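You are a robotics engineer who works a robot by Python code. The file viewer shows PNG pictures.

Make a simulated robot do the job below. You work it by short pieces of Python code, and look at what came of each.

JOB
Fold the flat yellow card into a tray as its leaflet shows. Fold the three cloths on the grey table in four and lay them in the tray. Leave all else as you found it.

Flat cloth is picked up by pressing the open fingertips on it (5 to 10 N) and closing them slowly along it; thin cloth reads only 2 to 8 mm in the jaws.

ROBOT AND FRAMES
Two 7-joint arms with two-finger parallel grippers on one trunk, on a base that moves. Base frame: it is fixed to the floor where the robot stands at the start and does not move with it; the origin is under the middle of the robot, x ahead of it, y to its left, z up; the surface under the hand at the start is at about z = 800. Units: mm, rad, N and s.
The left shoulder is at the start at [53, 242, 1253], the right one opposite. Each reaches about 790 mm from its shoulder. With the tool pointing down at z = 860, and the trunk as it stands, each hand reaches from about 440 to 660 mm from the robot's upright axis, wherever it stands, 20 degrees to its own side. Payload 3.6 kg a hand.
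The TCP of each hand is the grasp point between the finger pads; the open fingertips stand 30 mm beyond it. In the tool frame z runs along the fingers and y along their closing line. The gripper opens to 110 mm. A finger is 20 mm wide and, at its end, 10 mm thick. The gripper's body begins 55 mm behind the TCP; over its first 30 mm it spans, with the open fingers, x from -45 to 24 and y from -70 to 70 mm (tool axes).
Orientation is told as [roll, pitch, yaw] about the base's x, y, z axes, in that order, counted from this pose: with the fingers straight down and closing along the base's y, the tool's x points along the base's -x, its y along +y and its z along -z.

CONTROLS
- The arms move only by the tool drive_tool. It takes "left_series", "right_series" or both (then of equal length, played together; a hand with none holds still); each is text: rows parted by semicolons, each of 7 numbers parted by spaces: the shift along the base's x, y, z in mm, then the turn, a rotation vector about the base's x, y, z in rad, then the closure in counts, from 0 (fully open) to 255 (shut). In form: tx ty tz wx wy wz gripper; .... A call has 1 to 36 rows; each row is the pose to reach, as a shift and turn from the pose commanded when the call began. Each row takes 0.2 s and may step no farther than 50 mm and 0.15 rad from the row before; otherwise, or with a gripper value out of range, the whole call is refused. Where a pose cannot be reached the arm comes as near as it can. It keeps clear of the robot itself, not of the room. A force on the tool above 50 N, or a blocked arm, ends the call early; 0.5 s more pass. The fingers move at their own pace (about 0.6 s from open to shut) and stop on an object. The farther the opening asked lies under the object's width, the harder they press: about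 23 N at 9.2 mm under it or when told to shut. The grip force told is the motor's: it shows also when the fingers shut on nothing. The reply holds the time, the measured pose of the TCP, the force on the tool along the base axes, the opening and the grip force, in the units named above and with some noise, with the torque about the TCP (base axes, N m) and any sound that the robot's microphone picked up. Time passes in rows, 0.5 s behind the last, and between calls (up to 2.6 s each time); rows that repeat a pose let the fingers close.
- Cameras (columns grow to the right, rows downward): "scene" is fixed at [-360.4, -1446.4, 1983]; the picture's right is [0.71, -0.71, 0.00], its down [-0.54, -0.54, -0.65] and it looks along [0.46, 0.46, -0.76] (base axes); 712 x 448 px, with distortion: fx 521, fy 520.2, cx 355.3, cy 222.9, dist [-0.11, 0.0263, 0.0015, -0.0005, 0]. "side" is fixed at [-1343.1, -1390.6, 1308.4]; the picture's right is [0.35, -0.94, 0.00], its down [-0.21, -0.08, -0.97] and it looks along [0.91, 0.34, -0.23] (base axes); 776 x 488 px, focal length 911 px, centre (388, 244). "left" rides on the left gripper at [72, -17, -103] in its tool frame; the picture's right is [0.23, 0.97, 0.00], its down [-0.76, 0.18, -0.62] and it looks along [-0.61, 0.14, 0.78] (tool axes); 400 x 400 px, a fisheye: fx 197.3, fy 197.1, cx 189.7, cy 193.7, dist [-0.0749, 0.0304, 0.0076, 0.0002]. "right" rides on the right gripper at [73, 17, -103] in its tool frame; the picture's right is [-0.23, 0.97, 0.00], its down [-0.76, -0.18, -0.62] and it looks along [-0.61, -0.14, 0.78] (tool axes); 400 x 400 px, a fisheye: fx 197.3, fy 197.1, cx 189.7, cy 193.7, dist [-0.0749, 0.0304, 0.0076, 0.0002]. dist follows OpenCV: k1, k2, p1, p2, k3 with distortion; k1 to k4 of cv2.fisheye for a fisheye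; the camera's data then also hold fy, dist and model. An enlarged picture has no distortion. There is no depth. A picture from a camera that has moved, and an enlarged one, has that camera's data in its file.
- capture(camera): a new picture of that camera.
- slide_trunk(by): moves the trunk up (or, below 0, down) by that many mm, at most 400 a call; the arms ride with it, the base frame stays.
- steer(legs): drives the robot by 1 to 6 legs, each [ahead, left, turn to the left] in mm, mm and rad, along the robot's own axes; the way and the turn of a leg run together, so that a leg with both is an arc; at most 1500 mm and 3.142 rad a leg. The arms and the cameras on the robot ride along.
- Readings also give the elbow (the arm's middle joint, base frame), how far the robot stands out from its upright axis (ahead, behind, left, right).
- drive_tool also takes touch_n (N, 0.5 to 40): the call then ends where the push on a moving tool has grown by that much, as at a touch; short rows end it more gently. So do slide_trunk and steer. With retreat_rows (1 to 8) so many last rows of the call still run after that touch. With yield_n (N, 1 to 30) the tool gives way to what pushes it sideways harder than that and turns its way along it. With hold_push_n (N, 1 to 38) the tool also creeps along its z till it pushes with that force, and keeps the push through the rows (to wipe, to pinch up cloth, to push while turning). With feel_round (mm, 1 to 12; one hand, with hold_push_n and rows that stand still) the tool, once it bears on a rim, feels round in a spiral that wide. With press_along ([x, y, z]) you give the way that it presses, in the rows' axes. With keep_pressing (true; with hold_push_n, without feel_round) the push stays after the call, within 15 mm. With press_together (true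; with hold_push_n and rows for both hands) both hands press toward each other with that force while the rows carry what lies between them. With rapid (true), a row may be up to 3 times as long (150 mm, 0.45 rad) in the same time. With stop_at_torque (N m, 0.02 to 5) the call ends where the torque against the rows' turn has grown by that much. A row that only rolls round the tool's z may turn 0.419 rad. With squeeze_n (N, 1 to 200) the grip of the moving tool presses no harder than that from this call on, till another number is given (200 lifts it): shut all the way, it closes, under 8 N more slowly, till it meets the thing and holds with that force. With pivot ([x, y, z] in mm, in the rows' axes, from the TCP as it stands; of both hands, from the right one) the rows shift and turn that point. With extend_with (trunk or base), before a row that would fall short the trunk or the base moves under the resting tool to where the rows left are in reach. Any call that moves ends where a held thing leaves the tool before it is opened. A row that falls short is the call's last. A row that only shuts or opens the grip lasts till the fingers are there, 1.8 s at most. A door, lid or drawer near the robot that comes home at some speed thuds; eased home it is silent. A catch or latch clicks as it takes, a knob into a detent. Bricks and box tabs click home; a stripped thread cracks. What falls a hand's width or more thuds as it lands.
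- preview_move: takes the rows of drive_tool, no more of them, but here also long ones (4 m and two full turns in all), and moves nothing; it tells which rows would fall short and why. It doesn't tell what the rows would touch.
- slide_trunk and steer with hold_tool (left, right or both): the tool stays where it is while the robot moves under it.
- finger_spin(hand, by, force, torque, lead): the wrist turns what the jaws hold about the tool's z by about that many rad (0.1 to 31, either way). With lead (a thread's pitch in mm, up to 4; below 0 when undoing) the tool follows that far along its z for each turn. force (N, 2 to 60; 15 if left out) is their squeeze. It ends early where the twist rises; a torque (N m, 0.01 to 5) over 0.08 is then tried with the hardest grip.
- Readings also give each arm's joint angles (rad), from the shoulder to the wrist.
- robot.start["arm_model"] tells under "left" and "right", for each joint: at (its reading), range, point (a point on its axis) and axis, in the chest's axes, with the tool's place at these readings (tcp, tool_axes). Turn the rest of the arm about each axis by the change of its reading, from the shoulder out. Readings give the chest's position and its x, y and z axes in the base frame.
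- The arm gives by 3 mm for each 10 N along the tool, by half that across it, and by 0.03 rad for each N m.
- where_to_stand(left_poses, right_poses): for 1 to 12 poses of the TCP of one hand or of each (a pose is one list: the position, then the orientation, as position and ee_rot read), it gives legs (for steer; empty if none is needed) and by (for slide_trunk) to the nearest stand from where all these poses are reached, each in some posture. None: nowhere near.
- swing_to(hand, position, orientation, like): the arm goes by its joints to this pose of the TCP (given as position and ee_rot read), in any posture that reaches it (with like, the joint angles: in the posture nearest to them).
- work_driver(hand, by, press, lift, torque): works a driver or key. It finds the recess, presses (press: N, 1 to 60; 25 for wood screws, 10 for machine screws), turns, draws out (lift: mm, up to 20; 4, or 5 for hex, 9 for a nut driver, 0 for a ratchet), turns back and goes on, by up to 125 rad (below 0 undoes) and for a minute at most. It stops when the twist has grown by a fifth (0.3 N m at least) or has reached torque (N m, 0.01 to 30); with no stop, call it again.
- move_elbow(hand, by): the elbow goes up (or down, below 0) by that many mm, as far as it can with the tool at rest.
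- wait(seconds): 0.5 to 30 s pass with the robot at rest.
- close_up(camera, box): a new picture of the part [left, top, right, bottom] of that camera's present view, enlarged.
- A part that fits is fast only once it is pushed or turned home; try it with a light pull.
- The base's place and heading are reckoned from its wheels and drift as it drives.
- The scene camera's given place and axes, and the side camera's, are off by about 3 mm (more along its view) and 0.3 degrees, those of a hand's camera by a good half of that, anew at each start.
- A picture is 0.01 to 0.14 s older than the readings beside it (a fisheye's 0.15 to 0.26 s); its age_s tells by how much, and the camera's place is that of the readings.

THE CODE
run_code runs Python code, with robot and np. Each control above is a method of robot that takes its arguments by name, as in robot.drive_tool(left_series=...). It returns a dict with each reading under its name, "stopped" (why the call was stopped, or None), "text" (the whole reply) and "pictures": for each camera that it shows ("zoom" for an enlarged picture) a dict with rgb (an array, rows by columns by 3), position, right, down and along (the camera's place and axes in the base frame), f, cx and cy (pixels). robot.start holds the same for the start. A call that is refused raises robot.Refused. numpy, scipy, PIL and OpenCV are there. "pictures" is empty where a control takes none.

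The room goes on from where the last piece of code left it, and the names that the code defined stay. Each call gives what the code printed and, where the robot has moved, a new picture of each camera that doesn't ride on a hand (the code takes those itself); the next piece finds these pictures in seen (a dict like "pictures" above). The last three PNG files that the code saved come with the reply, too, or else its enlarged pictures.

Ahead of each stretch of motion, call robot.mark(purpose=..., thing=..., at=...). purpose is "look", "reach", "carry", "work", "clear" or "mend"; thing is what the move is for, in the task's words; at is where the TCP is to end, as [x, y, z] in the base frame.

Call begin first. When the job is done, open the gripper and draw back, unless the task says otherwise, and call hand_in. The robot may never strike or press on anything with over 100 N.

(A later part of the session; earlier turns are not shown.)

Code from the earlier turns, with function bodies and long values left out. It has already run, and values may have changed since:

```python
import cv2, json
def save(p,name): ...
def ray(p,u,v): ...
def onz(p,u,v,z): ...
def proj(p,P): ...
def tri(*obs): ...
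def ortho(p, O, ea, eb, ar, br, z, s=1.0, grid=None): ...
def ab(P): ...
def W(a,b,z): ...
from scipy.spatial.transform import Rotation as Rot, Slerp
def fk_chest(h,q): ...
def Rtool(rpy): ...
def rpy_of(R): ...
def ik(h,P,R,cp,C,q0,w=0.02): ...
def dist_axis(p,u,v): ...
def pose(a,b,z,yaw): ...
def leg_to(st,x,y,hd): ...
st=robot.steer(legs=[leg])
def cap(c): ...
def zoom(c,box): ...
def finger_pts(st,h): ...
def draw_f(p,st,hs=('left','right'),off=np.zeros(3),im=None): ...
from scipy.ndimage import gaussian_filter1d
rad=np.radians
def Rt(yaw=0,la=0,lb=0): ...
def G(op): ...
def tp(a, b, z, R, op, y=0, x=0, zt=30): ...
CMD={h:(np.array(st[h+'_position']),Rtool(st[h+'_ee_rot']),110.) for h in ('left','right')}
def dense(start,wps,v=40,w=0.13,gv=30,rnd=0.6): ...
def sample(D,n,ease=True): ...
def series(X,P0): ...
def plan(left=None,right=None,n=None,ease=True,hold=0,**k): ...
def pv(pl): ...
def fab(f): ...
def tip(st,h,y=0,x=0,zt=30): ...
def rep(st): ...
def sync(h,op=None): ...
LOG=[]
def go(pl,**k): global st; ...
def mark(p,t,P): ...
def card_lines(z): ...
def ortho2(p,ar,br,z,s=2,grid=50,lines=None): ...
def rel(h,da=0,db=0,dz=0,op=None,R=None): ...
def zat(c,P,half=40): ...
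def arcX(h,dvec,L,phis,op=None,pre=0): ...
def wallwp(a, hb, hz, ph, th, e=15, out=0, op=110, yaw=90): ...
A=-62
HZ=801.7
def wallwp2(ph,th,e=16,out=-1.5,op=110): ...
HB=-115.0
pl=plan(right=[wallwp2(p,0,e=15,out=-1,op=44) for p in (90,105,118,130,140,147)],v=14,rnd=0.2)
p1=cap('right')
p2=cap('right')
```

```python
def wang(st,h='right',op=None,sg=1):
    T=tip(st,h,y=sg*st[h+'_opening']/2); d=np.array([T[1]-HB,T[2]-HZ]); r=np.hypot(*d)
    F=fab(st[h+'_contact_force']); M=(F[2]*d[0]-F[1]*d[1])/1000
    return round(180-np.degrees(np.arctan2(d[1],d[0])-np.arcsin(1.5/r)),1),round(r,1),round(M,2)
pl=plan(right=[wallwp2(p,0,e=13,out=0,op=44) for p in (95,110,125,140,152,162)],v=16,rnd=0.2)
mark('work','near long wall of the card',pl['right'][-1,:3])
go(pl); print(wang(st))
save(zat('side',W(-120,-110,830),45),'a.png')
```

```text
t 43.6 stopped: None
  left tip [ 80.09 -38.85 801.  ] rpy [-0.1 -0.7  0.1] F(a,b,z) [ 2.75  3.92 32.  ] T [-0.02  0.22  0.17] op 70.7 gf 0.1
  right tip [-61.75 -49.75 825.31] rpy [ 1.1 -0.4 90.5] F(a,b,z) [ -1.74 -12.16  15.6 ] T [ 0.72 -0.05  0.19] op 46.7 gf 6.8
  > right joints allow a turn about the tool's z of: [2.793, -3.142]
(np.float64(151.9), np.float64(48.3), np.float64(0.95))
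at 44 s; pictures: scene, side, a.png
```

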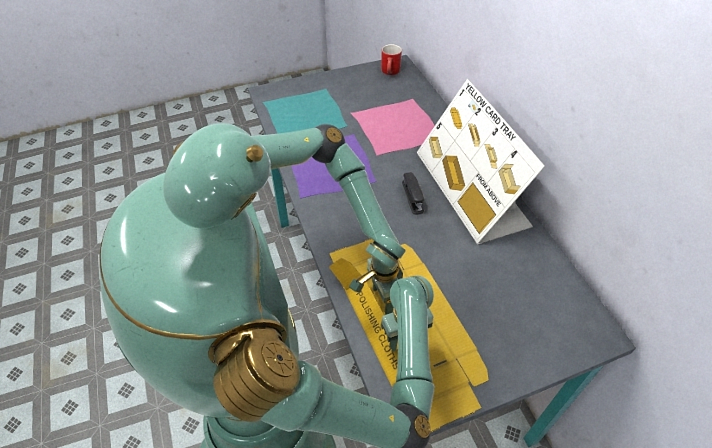

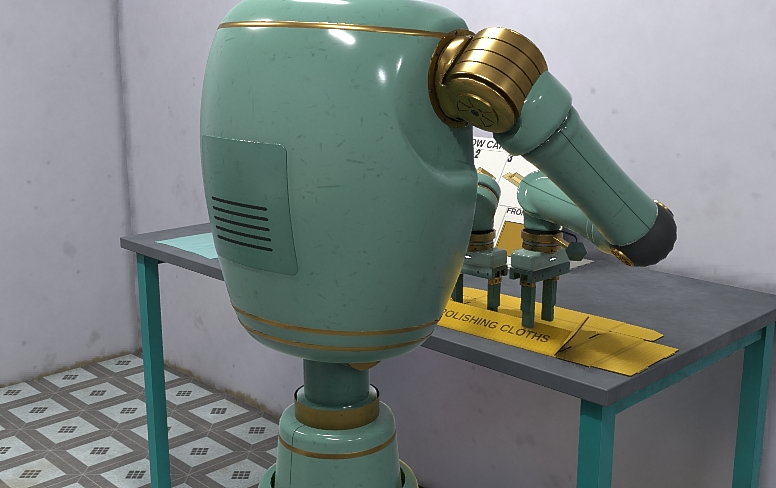

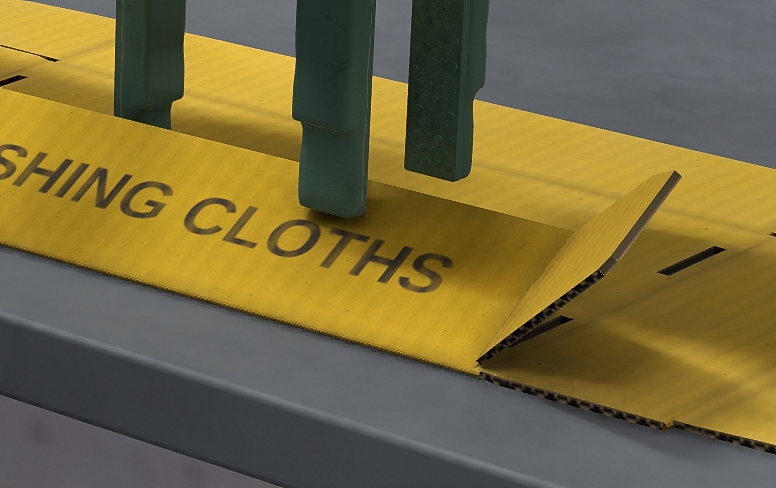

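```python
go(plan(right=[wallwp2(p,0,e=13,out=2,op=44) for p in (140,125,110)]+[tp(A,HB+2,846,Rt(90),44)],v=18,rnd=0.3))
save(zat('side',W(-120,-110,830),45),'a.png')
save(zoom('scene',[310,225,520,440]),'b.png')
p1=cap('left');p2=cap('right');save(cv2.resize(np.hstack([p1['rgb'],p2['rgb']]),None,fx=1.6,fy=1.6),'c.png')
```

```text
t 46.3 stopped: None
  left tip [ 80.08 -38.78 801.  ] rpy [-0.1 -0.4  0.1] F(a,b,z) [ 3.09  1.02 33.6 ] T [0.01 0.2  0.17] op 70.7 gf 0.1
  right tip [ -63.21 -113.45  845.9 ] rpy [-0.3 -0.2 89.9] F(a,b,z) [ 0.1  -0.26 -0.1 ] T [-0.02 -0.01  0.01] op 44.2 gf 0.1
  > right joints allow a turn about the tool's z of: [2.443, -3.491]
at 46 s; pictures: scene, side, a.png, b.png, c.png
```

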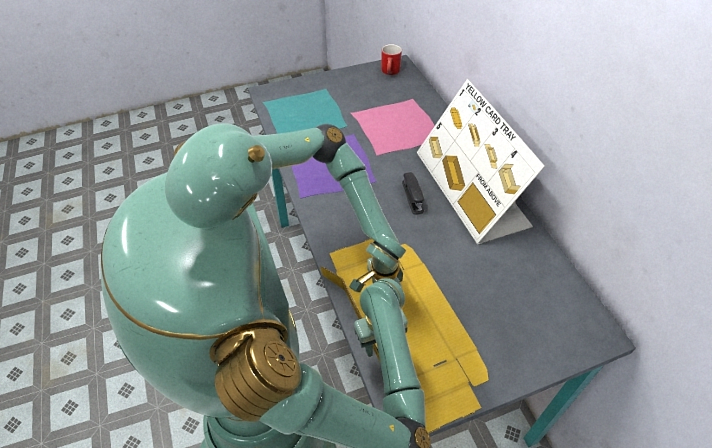

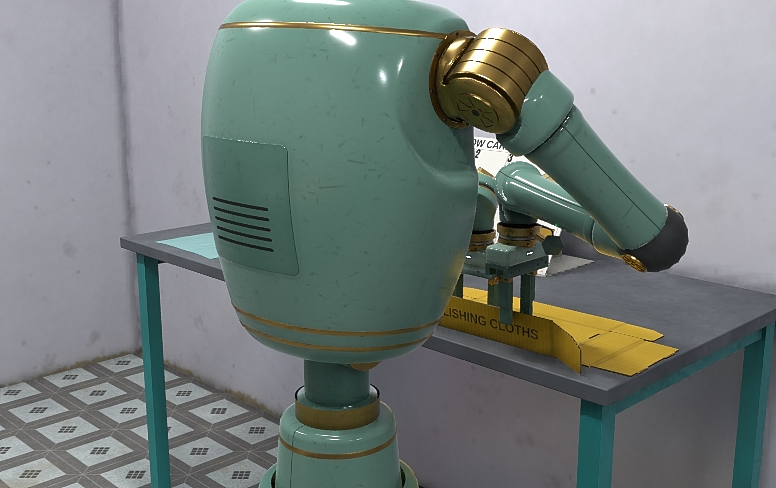

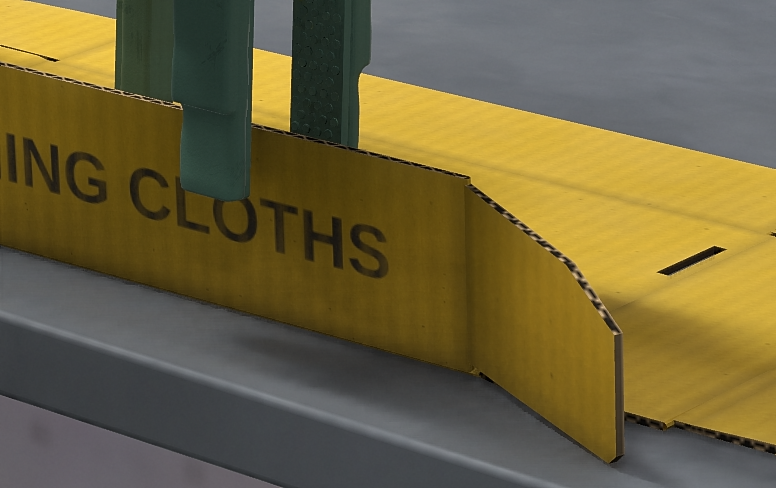

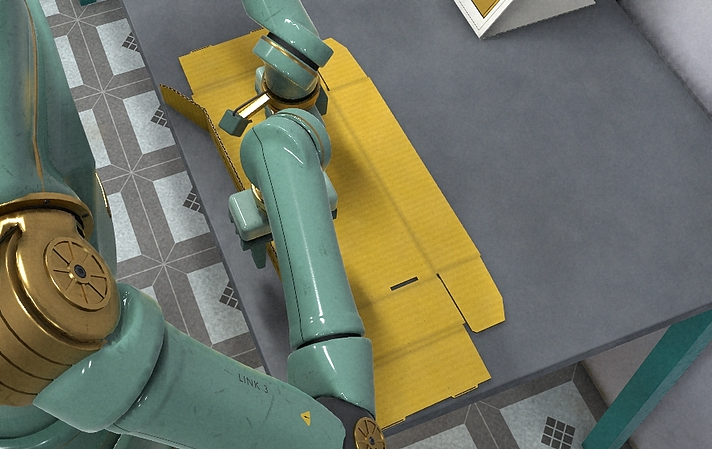

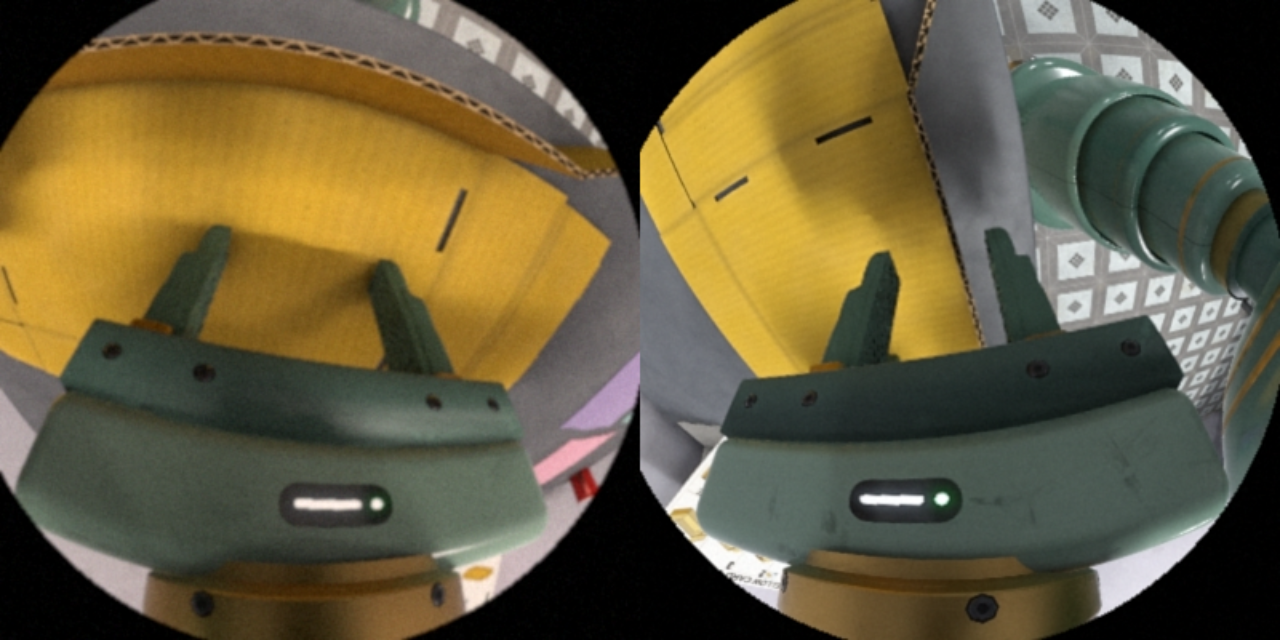

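```python
pr_=cap('right')
save(ortho2(pr_,(-320,100),(-220,160),803,2.5,50,card_lines(0)),'a.png')
# card pose in the right hand's told frame: centre (a,b), turn (deg, ccw)
CC=np.array([6.5,-30.0]); CT=1.5
def c2t(p,cc,th):  # card (a,b) -> table (a,b); ccw: b->a, a->-b
    t=rad(th); return np.array([cc[0]+p[0]*np.cos(t)+p[1]*np.sin(t), cc[1]-p[0]*np.sin(t)+p[1]*np.cos(t)])
def lines_at(cc,th): return [[(*c2t(q[:2],cc,th),0) for q in l] for l in card_lines(0)]
save(ortho2(pr_,(-320,100),(-220,160),803,2.5,50,lines_at(CC,CT)),'a.png')
gp=np.array([-67.,-87.])
print('grip',c2t(gp,CC,CT))
def center(u):
    bump=np.sin(np.pi*np.clip(u,0,1)**0.8)**2
    return np.array([CC[0]+(-18-CC[0])*u-32*np.sin(np.pi*u)**2, CC[1]+(-32-CC[1])*u+68*bump])
flat=[(s*284,t*81) for s in(1,-1) for t in (1,-1)]+[(s*228,132) for s in(1,-1)]+[(s*203,145) for s in(1,-1)]+[(s*284,0) for s in(1,-1)]+[(s*284,t*40) for s in(1,-1) for t in (1,-1)]
tall=[(s*217,-140) for s in (1,-1)]
for u in np.linspace(0,1,13):
    th=CT+(180-CT)*u; cc=center(u)
    F=np.array([c2t(p,cc,th) for p in flat]); Tl=np.array([c2t(p,cc,th) for p in tall]); Al=np.vstack([F,Tl])
    print(round(th),cc,'column',np.min(np.hypot(F[:,0]-15,F[:,1]+438)).round(),'chest',np.min(np.hypot(Tl[:,0]-15,Tl[:,1]+438)).round(),'leaflet',np.min(np.hypot(Al[:,0]-165,Al[:,1]-295)).round(),'stapler',np.min(np.hypot(Al[:,0]-330,Al[:,1]-170)).round(),'hand',c2t(gp,cc,th))
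```

```text
grip [ -62.75 -115.22]
2 [  6.5 -30. ] column 421.0 chest 333.0 leaflet 192.0 stapler 118.0 hand [ -62.75 -115.22]
16 [  2.31 -18.33] column 353.0 chest 273.0 leaflet 243.0 stapler 141.0 hand [-86.49 -82.91]
31 [-5.58  1.21] column 286.0 chest 227.0 leaflet 277.0 stapler 173.0 hand [-108.    -38.41]
46 [-15.62  19.86] column 225.0 chest 205.0 leaflet 219.0 stapler 220.0 hand [-124.78    7.86]
61 [-25.67  32.63] column 185.0 chest 221.0 leaflet 163.0 stapler 277.0 hand [-134.24   49.05]
76 [-33.56  37.16] column 189.0 chest 265.0 leaflet 110.0 stapler 290.0 hand [-134.28   80.9 ]
91 [-37.75  33.36] column 188.0 chest 322.0 leaflet 76.0 stapler 229.0 hand [-123.87  101.49]
106 [-37.65  22.86] column 173.0 chest 380.0 leaflet 52.0 stapler 174.0 hand [-103.39  110.82]
120 [-33.83   8.41] column 190.0 chest 433.0 leaflet 65.0 stapler 138.0 hand [-74.79 110.3 ]
135 [-27.88  -6.87] column 204.0 chest 480.0 leaflet 65.0 stapler 105.0 hand [-41.3  102.12]
150 [-21.92 -20.04] column 238.0 chest 523.0 leaflet 106.0 stapler 116.0 hand [-6.92 88.74]
165 [-18.1  -28.84] column 290.0 chest 563.0 leaflet 133.0 stapler 106.0 hand [24.32 72.44]
180 [-18. -32.] column 311.0 chest 576.0 leaflet 190.0 stapler 137.0 hand [49. 55.]
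at 46 s; pictures: a.png
```

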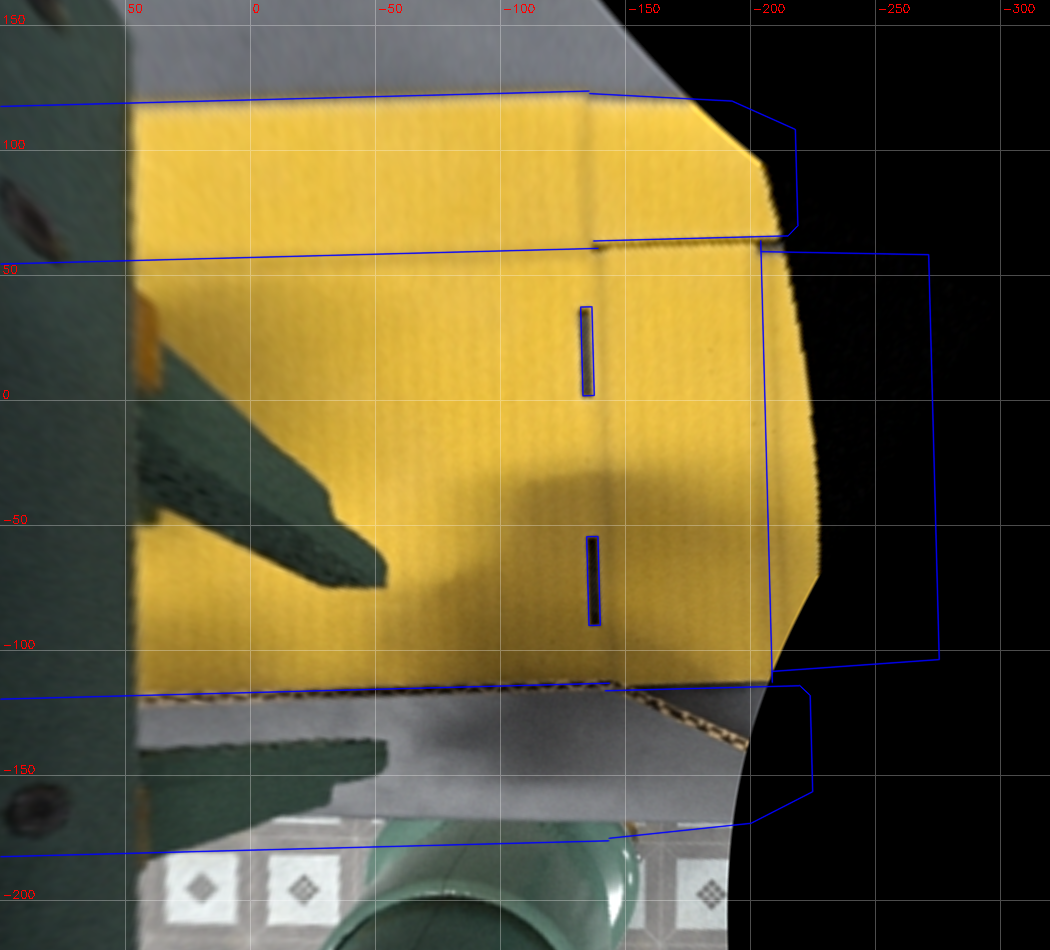

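```python
def dense(start,wps,v=40,w=0.13,gv=30,rnd=0.6):
    K=[start]+list(wps); Rb=start[1]
    rv=[np.zeros(3)]
    for k in K[1:]:
        r=Rot.from_matrix(k[1]@Rb.T).as_rotvec(); n_=np.linalg.norm(r)
        if n_>1e-6:
            alt=r*(1-2*np.pi/n_)
            if np.linalg.norm(alt-rv[-1])<np.linalg.norm(r-rv[-1]): r=alt
        rv.append(r)
    X=np.array([np.r_[k[0],r,k[2]] for k,r in zip(K,rv)])
    vs=v if np.ndim(v) else [v]*len(wps)
    c=[0]
    for i in range(len(wps)):
        ang=Rot.from_matrix(K[i+1][1]@K[i][1].T).magnitude()
        c.append(c[-1]+max(np.linalg.norm(X[i+1,:3]-X[i,:3])/vs[i],ang/w,abs(X[i+1,6]-X[i,6])/gv,1e-3))
    c=np.array(c); t=np.linspace(0,c[-1],600); D=np.stack([np.interp(t,c,X[:,j]) for j in range(7)],1)
    if rnd>0 and len(wps)>1:
        s=min(rnd/c[-1]*600,100); pad=np.vstack([2*D[0]-D[:0:-1],D,2*D[-1]-D[-2::-1]])
        D=gaussian_filter1d(pad,s,axis=0)[599:599+600]; D[0]=X[0]; D[-1]=X[-1]
    return D,c[-1]
def go(pl,**k):
    global st
    st=robot.drive_tool(**{h+'_series':series(X,CMD[h][0]) for h,X in pl.items()},**k); LOG.append(st)
    for h,X in pl.items():
        if st['stopped'] or 'hold_push_n' in k or 'yield_n' in k: sync(h,X[-1,6])
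        else:
            CMD[h]=(X[-1,:3].copy(),Rot.from_rotvec(X[-1,3:6]).as_matrix()@CMD[h][1],X[-1,6])
            e=np.array(st[h+'_position'])-CMD[h][0]
            if np.linalg.norm(st[h+'_contact_force'])<1.5 and np.linalg.norm(e)>1.6: print('resync',h,fab(e)); sync(h)
    rep(st); return st
g0=c2t(gp,CC,CT)
pl=plan(left=[rel('left',dz=45),rel('left',dz=100,da=15)],right=[tp(*g0,826,Rt(91.5),30),tp(*g0,820,Rt(91.5),16),tp(*g0,820,Rt(91.5),0)],v=25,gv=14,rnd=0.3,hold=1)
mark('reach','standing long wall of the card',pl['right'][-1,:3])
go(pl)
us=np.linspace(0,1,25)[1:]
wr=[tp(*c2t(gp,center(u),CT+(180-CT)*u),820+4*np.sin(np.pi*u)**0.5,Rt(90+CT+(180-CT)*u),0) for u in us]
wl=[tp(190,-60,905,Rt(25),90),tp(190,-130,905,Rt(60),110),tp(160,-140,900,Rt(90),110)]
pl=plan(left=wl,right=wr,w=0.125,rnd=0.3)
r=pv(pl)
```

```text
resync left [  0.03  -0.95 -12.4 ]
t 47.8 stopped: None
  left tip [ 95.95 -40.53 888.6 ] rpy [-0.1  0.  -0. ] F(a,b,z) [-0.09  0.04  0.  ] T [-0.01  0.01 -0.01] op 70.7 gf 0.1
  right tip [ -64.04 -113.6   821.4 ] rpy [-0.3  0.2 91.5] F(a,b,z) [-0.3   0.79  5.  ] T [-0.05 -0.12  0.07] op 2.2 gf 23.0
  > left joints allow a turn about the tool's z of: [1.047, -5.585]
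  > right joints allow a turn about the tool's z of: [2.967, -3.491]
27 rows: right hand would fall short: row 25, 26, 27 (row 25: joint 7 at its end (1 is at the shoulder); short by 13.0 mm and 0.105 rad; another posture of the arm reaches the last pose; with extend_with the robot looks for a place from which the rows are in reach)
at 48 s; pictures: scene, side
```

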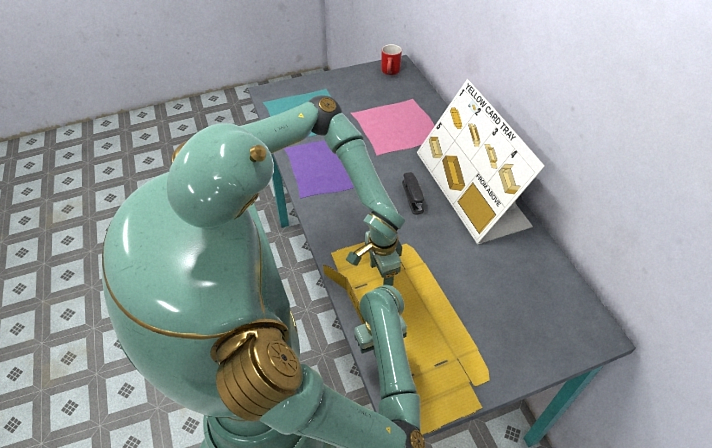

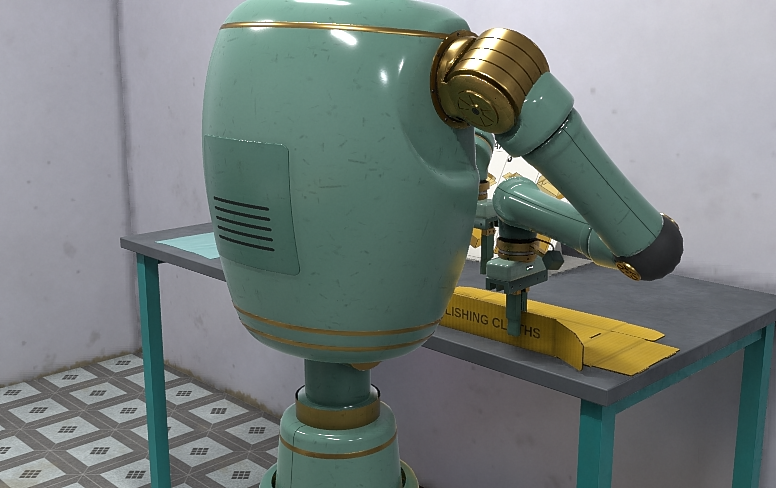

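```python
def center(u):
    bump=np.sin(np.pi*np.clip(u,0,1)**0.95)**2
    return np.array([CC[0]+(-18-CC[0])*u-70*np.sin(np.pi*u**0.75)**2, CC[1]+(-32-CC[1])*u+58*bump])
for u in np.linspace(0,1,19):
    th=CT+(-180-CT)*u; cc=center(u)
    F=np.array([c2t(p,cc,th) for p in flat]); Tl=np.array([c2t(p,cc,th) for p in tall]); Al=np.vstack([F,Tl])
    print(round(th),cc,'column',np.min(np.hypot(F[:,0]-15,F[:,1]+438)).round(),'chest',np.min(np.hypot(Tl[:,0]-15,Tl[:,1]+438)).round(),'leaflet',np.min(np.hypot(Al[:,0]-165,Al[:,1]-295)).round(),'stapler',np.min(np.hypot(Al[:,0]-330,Al[:,1]-170)).round(),'hand',c2t(gp,cc,th))
wr=[tp(*c2t(gp,center(u),CT+(-180-CT)*u),821+5*np.sin(np.pi*u)**0.5,Rt(90+CT+(-180-CT)*u),0) for u in us]
wl=[tp(250,-50,905,Rt(20),90),tp(270,-110,905,Rt(45),110),tp(250,-140,905,Rt(70),110),tp(200,-140,900,Rt(90),110)]
pl=plan(left=wl,right=wr,w=0.125,rnd=0.3)
r=pv(pl)
for i in range(0,len(pl['left']),2): print(ab(pl['left'][i,:3]).round(),ab(pl['right'][i,:3]).round(),np.degrees(pl['left'][i,5]).round(),np.degrees(pl['right'][i,5]).round())
```

```text
2 [  6.5 -30. ] column 421.0 chest 333.0 leaflet 192.0 stapler 118.0 hand [ -62.75 -115.22]
-9 [ -3.52 -27.78] column 407.0 chest 320.0 leaflet 149.0 stapler 99.0 hand [ -56.79 -123.81]
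-19 [-18.84 -21.86] column 372.0 chest 289.0 leaflet 119.0 stapler 108.0 hand [ -54.47 -125.72]
-29 [-34.97 -13.3 ] column 339.0 chest 263.0 leaflet 101.0 stapler 125.0 hand [ -51.86 -121.8 ]
-39 [-49.57  -3.34] column 304.0 chest 239.0 leaflet 72.0 stapler 122.0 hand [ -47.21 -113.13]
-49 [-61.21   6.74] column 269.0 chest 220.0 leaflet 84.0 stapler 144.0 hand [ -39.66 -100.94]
-59 [-69.1  15.7] column 233.0 chest 210.0 leaflet 78.0 stapler 172.0 hand [-29.04 -86.54]
-69 [-72.99  22.48] column 201.0 chest 211.0 leaflet 71.0 stapler 195.0 hand [-15.64 -71.16]
-79 [-73.04  26.32] column 181.0 chest 225.0 leaflet 101.0 stapler 229.0 hand [ -0.18 -55.83]
-89 [-69.75  26.82] column 180.0 chest 252.0 leaflet 106.0 stapler 267.0 hand [ 16.37 -41.31]
-99 [-63.82  23.96] column 185.0 chest 287.0 leaflet 130.0 stapler 305.0 hand [ 32.89 -28.04]
-109 [-56.12  18.11] column 170.0 chest 326.0 leaflet 163.0 stapler 341.0 hand [ 48.21 -16.16]
-120 [-47.52   9.96] column 161.0 chest 368.0 leaflet 199.0 stapler 317.0 hand [61.2  -5.51]
-130 [-38.9    0.45] column 179.0 chest 408.0 leaflet 237.0 stapler 276.0 hand [70.85  4.25]
-140 [-31.04  -9.35] column 185.0 chest 447.0 leaflet 277.0 stapler 238.0 hand [76.34 13.61]
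-150 [-24.61 -18.35] column 202.0 chest 483.0 leaflet 309.0 stapler 201.0 hand [77.1  23.05]
-160 [-20.1 -25.6] column 232.0 chest 517.0 leaflet 272.0 stapler 170.0 hand [72.78 32.97]
-170 [-17.85 -30.3 ] column 270.0 chest 547.0 leaflet 232.0 stapler 149.0 hand [63.35 43.62]
-180 [-18. -32.] column 311.0 chest 576.0 leaflet 190.0 stapler 137.0 hand [49. 55.]
27 rows: every row is in reach
[103. -41. 919.] [ -61. -117.  851.] 1.0 -2.0
[144. -43. 924.] [ -55. -125.  854.] 6.0 -16.0
[186. -46. 928.] [ -52. -121.  855.] 12.0 -30.0
[229. -49. 933.] [ -44. -108.  855.] 17.0 -44.0
[253. -59. 935.] [-31. -89. 856.] 24.0 -59.0
[259. -78. 935.] [-12. -68. 856.] 32.0 -73.0
[265. -96. 935.] [ 11. -46. 856.] 39.0 -87.0
[ 268. -112.  935.] [ 34. -27. 856.] 47.0 -101.0
[ 262. -121.  935.] [ 54. -11. 856.] 55.0 -116.0
[ 256. -131.  935.] [ 70.   3. 855.] 62.0 -130.0
[ 249. -139.  935.] [ 77.  16. 855.] 70.0 -144.0
[ 231. -140.  933.] [ 74.  30. 854.] 78.0 -158.0
[ 212. -140.  931.] [ 62.  45. 853.] 85.0 -173.0
[ 200. -140.  930.] [ 49.  55. 851.] 90.0 -181.0
at 48 s; pictures: scene, side
```

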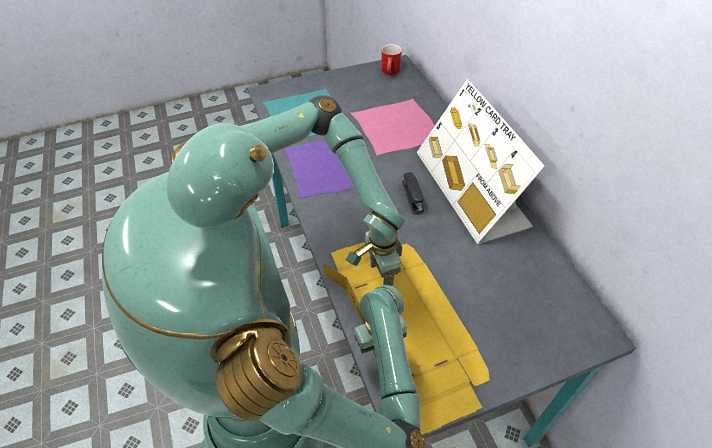

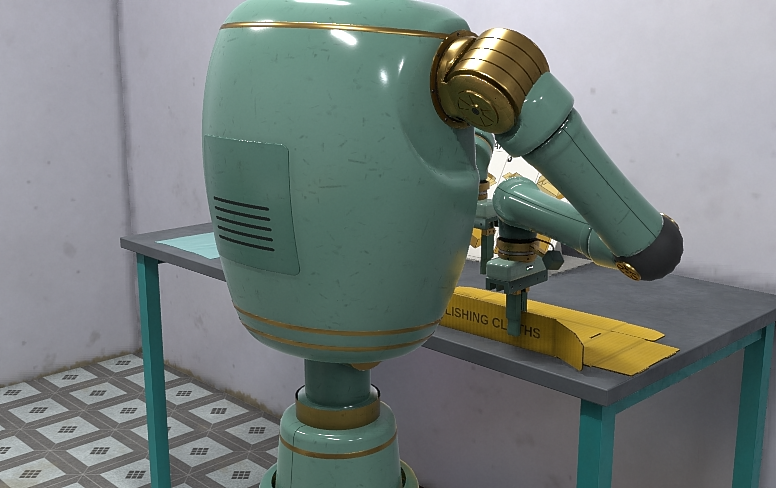

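```python
mark('carry','yellow card (turn it half round)',pl['right'][-1,:3])
go(pl)
CC=np.array([-18.,-32]);CT=0
pr_=cap('right');pl_=cap('left')
save(np.vstack([ortho2(pl_,(-320,320),(-220,120),801,2,50,lines_at(CC,CT)),ortho2(pr_,(-320,320),(-220,120),803,2,50,lines_at(CC,CT))]),'a.png')
save(ortho2(zoom('scene',[310,225,520,447]),(-340,320),(-220,180),799,2,50,lines_at(CC+[-6,2.5],CT)),'b.png')
```

```text
t 53.5 stopped: None
  left tip [ 200.41 -139.26  899.6 ] rpy [-0.2 -0.1 89.8] F(a,b,z) [ 0.14 -0.17  0.3 ] T [-0.02 -0.02  0.  ] op 109.8 gf 0.0
  right tip [ 48.67  56.03 821.5 ] rpy [  0.2   0.1 -90. ] F(a,b,z) [-0.18  0.08  1.8 ] T [0.03 0.19 0.04] op 2.2 gf 23.4
  > left joints allow a turn about the tool's z of: [2.967, -3.84]
  > right joints allow a turn about the tool's z of: [0.0, -5.934]
at 54 s; pictures: scene, side, a.png, b.png
```

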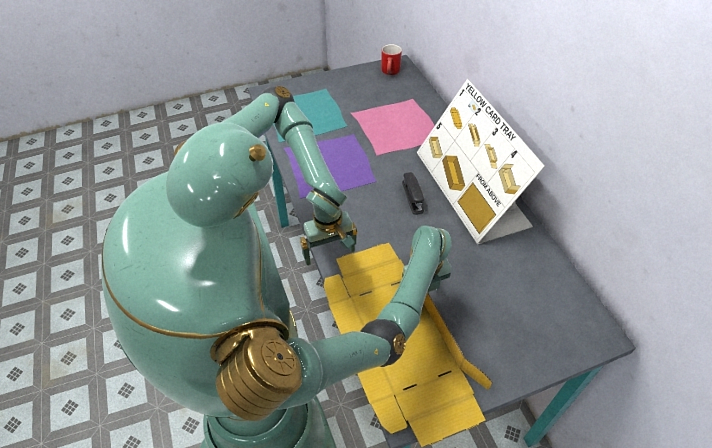

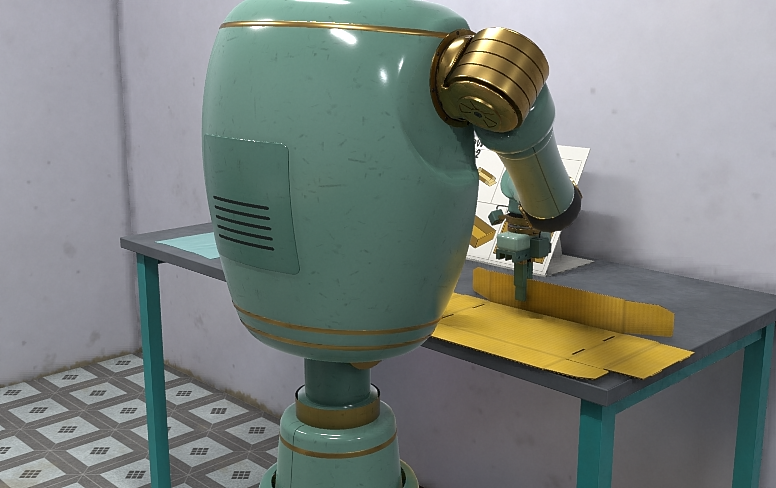

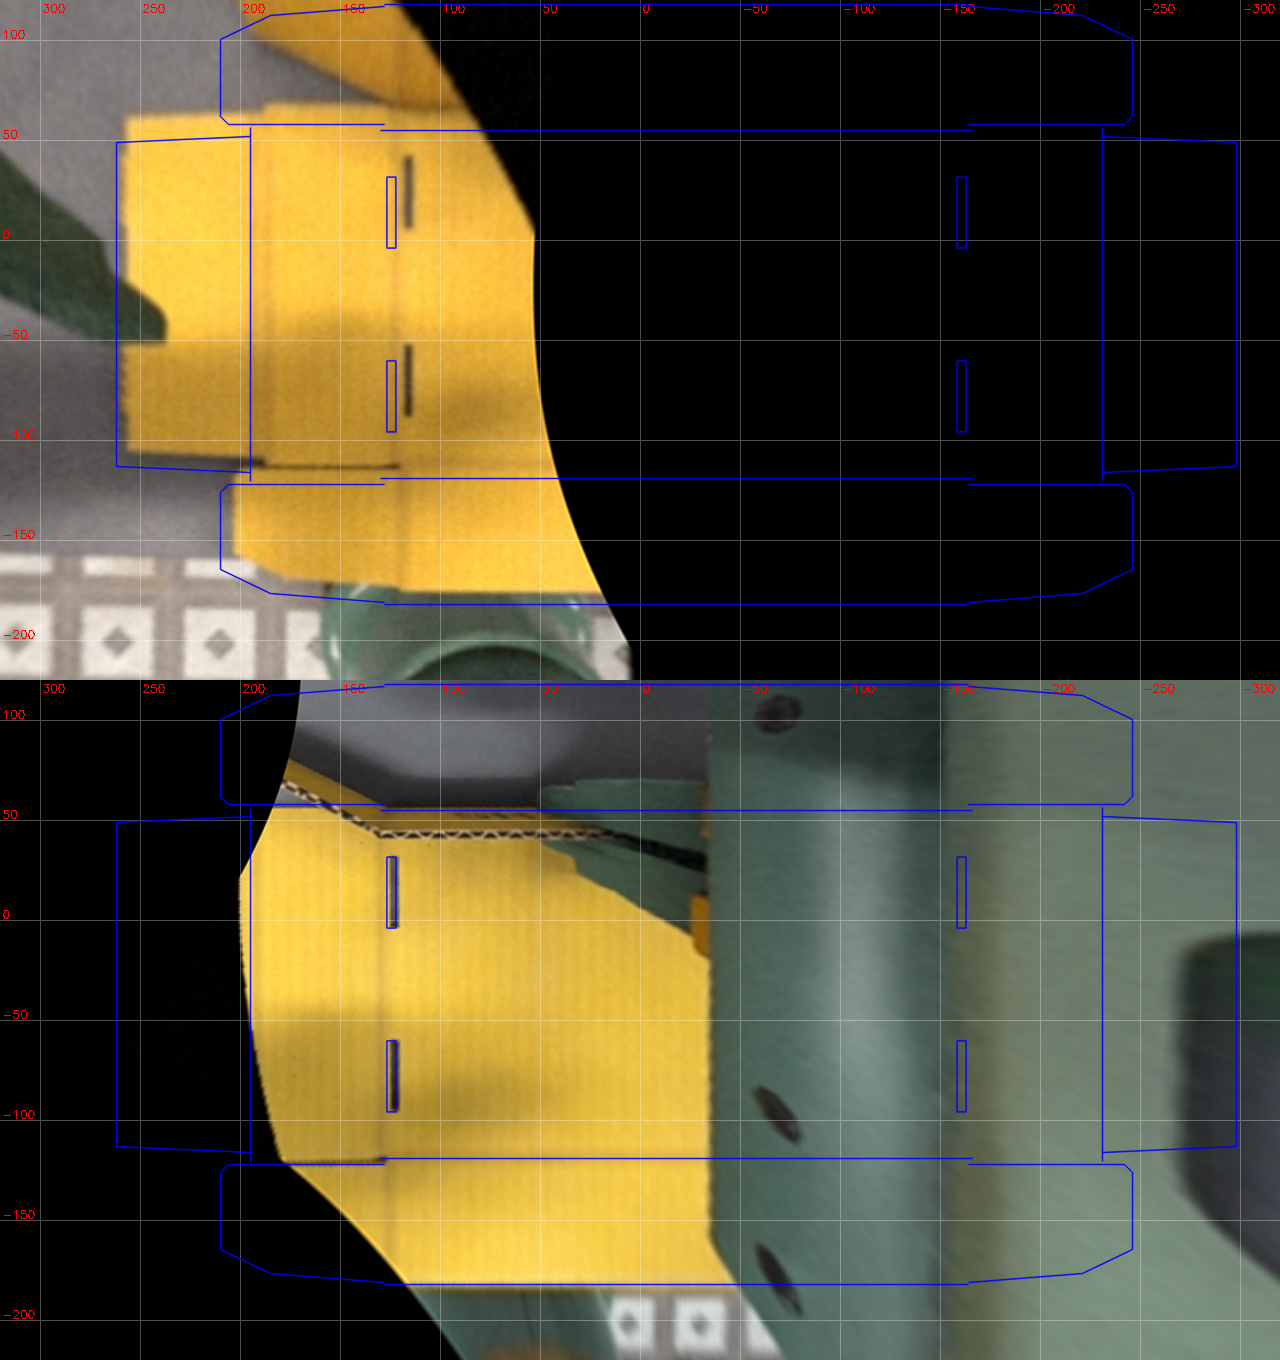

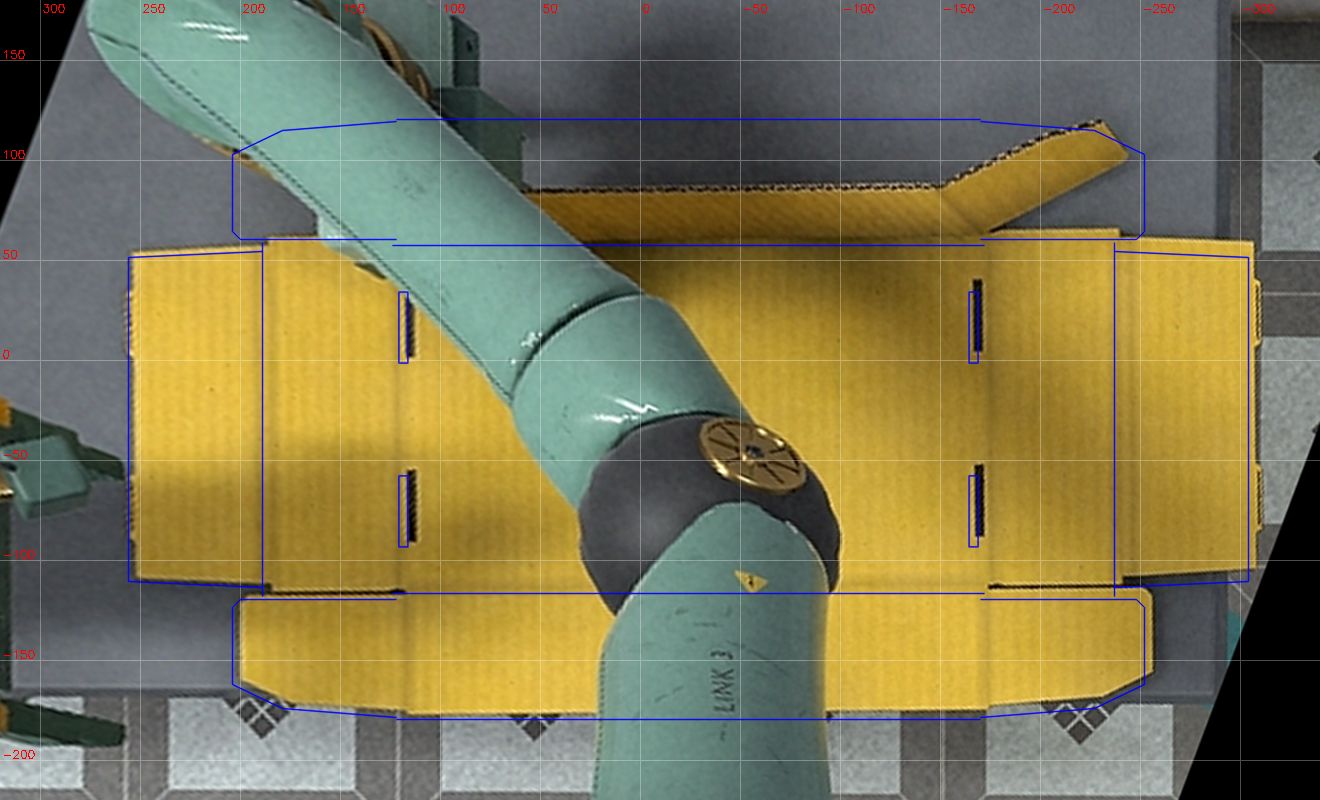

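```python
RH=Rt(0)
wr=[tp(48.7,56.5,824,Rt(-90),34),tp(45,56,880,Rt(-88),50),tp(-20,15,890,Rt(-50),70),tp(-95,-28,850,Rt(-8),70),tp(-100,-30,811,RH,70)]
wl=[tp(170,-195,885,Rt(90,lb=4),110,y=55),tp(90,-192,845,Rt(90,lb=15),110,y=55),tp(78,-187,812,Rt(90,lb=18),110,y=55)]
pl=plan(left=wl,right=wr,rnd=0.4,gv=25)
r=pv(pl)
if 'every row' in r['text']:
    mark('reach','second long wall of the card',pl['left'][-1,:3])
    go(pl)
    pr_=cap('right');pl_=cap('left')
    save(np.vstack([ortho2(pl_,(-320,320),(-220,120),801,2,50,lines_at(CC,CT)),ortho2(pr_,(-320,320),(-220,120),803,2,50,lines_at(CC,CT))]),'a.png')
    save(cv2.resize(np.hstack([pl_['rgb'],pr_['rgb']]),None,fx=1.6,fy=1.6),'c.png')
```

```text
17 rows: every row is in reach
t 58.0 stopped: None
  left tip [  78.   -134.05  828.24] rpy [-17.8  -0.2  90.1] F(a,b,z) [ 0.31 -0.03  0.3 ] T [ 0.01 -0.05 -0.01] op 109.8 gf 0.1
  right tip [-100.57  -30.76  811.  ] rpy [ 0.   0.1 -0.2] F(a,b,z) [0.04 0.09 0.2 ] T [0.02 0.01 0.01] op 69.1 gf 0.1
  > left joints allow a turn about the tool's z of: [3.665, -2.618]
  > right joints allow a turn about the tool's z of: [1.571, -4.712]
at 58 s; pictures: scene, side, a.png, c.png
```

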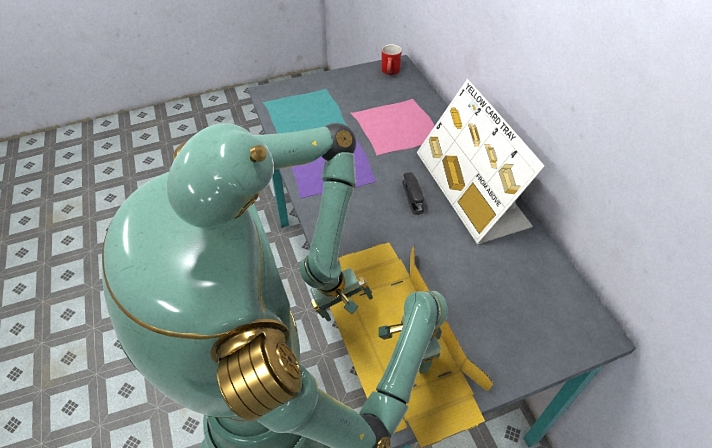

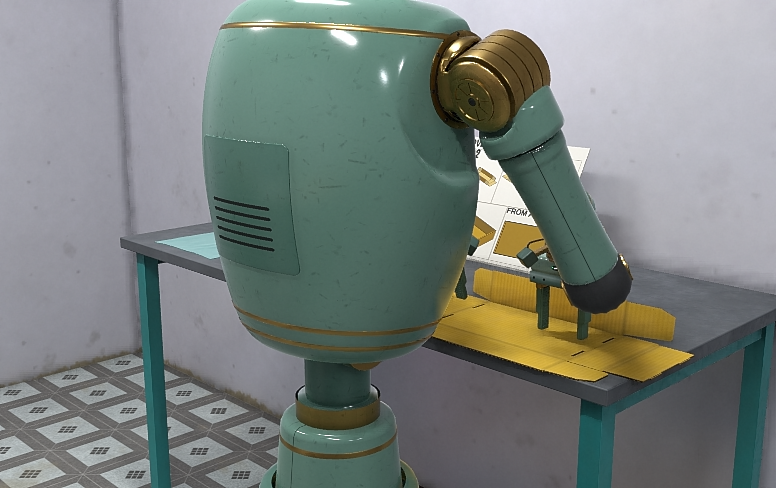

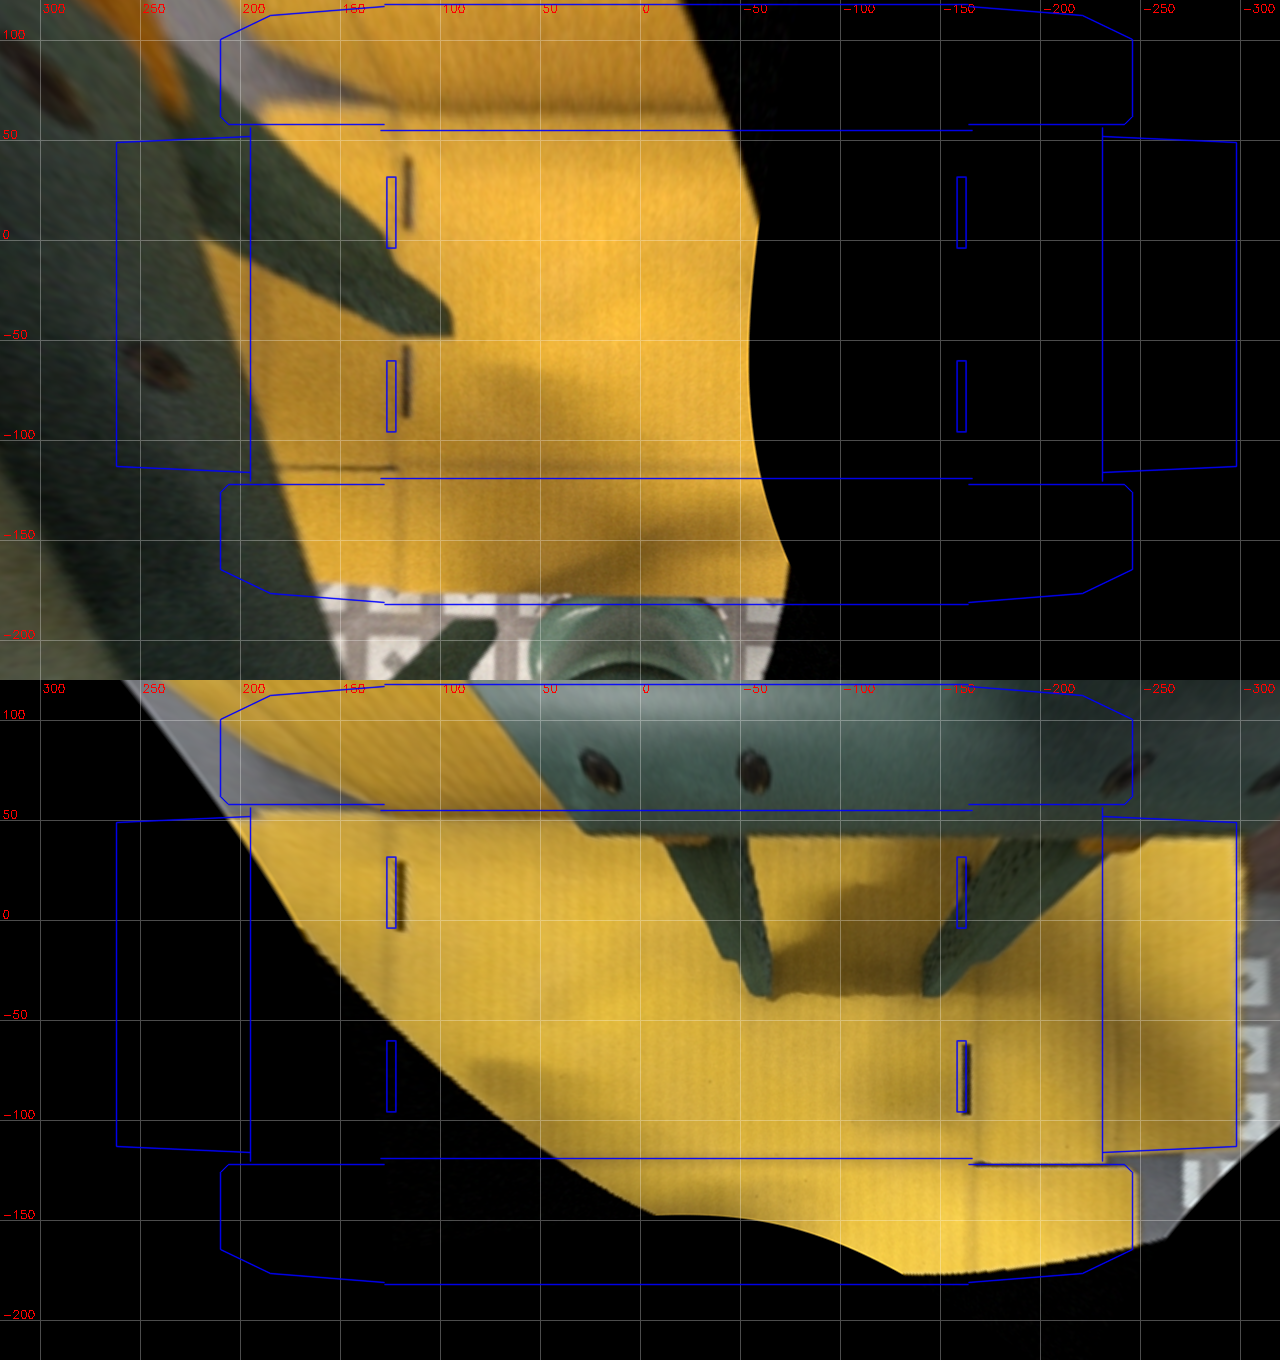

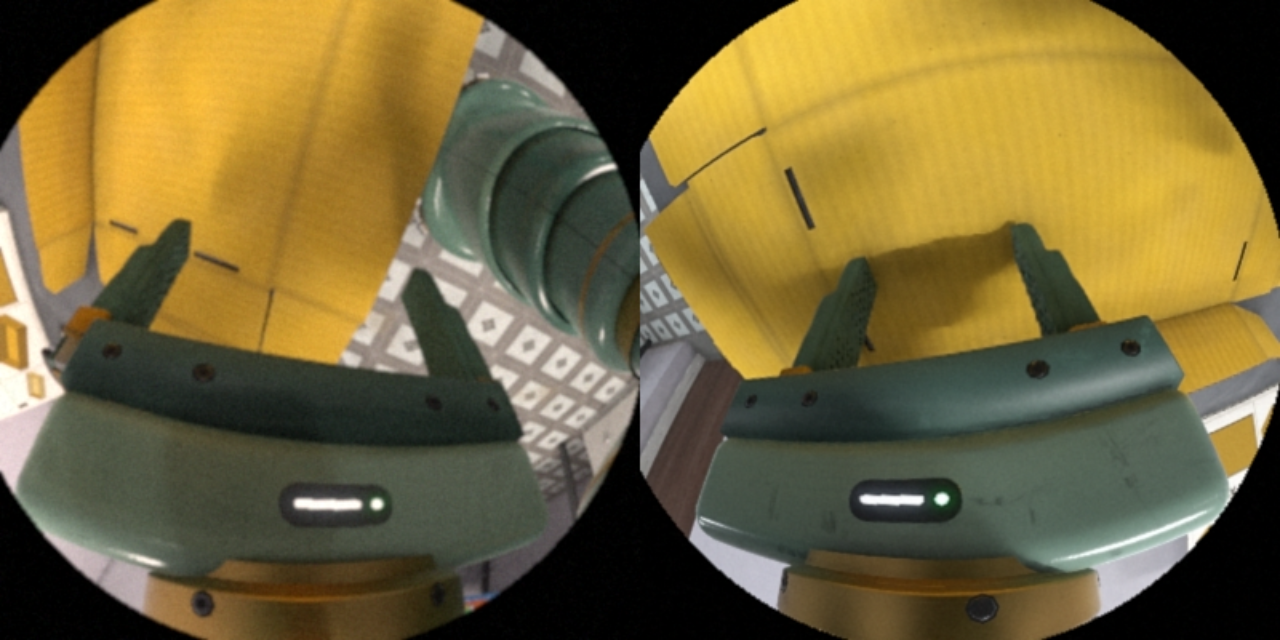

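```python
A=78;HB=-113.3;HZ=800.3
pl=plan(left=[wallwp(A,HB,HZ,0,18,16,out=7),wallwp(A,HB,HZ,0,18,16,out=2.5)],right=[rel('right',dz=-7)],v=[12,5],rnd=0.3) if False else None
DL=plan(left=[wallwp(A,HB,HZ,0,18,16,out=6),wallwp(A,HB,HZ,0,18,16,out=2.5)],v=12,rnd=0.3)
DR=plan(right=[rel('right',dz=-7)],n=len(DL['left']))
mark('reach','second long wall of the card',DL['left'][-1,:3])
go({**DL,**DR})
mark('work','yellow card (hold its floor down)',CMD['right'][0])
go(plan(right=[rel('right')],n=4,ease=False),hold_push_n=32,keep_pressing=True)
wp=[wallwp2(p,18) for p in (0,5,10,20,30,45)]+[wallwp2(p,t) for p,t in ((55,16),(65,13),(75,9),(85,4),(95,0),(106,0))]+[wallwp2(p,0,e=14,out=-0.5) for p in (120,132,142,151)]
pl=plan(left=wp,v=[4,6,7,9,11]+[13]*11,rnd=0.2)
r=pv(pl)
save(zoom('left',[200,100,320,220]),'a.png')
```

```text
t 59.3 stopped: None
  left tip [  77.96 -120.98  800.14] rpy [-17.8  -0.2  90.1] F(a,b,z) [-0.04 -0.09  0.4 ] T [-0.02 -0.01  0.  ] op 109.8 gf 0.0
  right tip [-100.35  -30.75  804.5 ] rpy [ 0.   0.1 -0.2] F(a,b,z) [-0.26 -0.1   0.  ] T [-0.01  0.04  0.  ] op 69.1 gf 0.1
  > left joints allow a turn about the tool's z of: [3.665, -2.618]
  > right joints allow a turn about the tool's z of: [1.745, -4.712]
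t 60.3 stopped: None
  left tip [  77.95 -122.87  800.67] rpy [-18.   -0.2  90.1] F(a,b,z) [0.36 0.06 0.2 ] T [-0.   -0.05 -0.02] op 109.8 gf 0.1
  right tip [-100.    -29.92  802.1 ] rpy [ 0.3 -0.2 -0.2] F(a,b,z) [-3.64 -6.15 33.3 ] T [ 0.25  0.16 -0.05] op 68.6 gf 0.0
  > right joints allow a turn about the tool's z of: [1.745, -4.538]
16 rows: every row is in reach
at 60 s; pictures: scene, side, a.png
```

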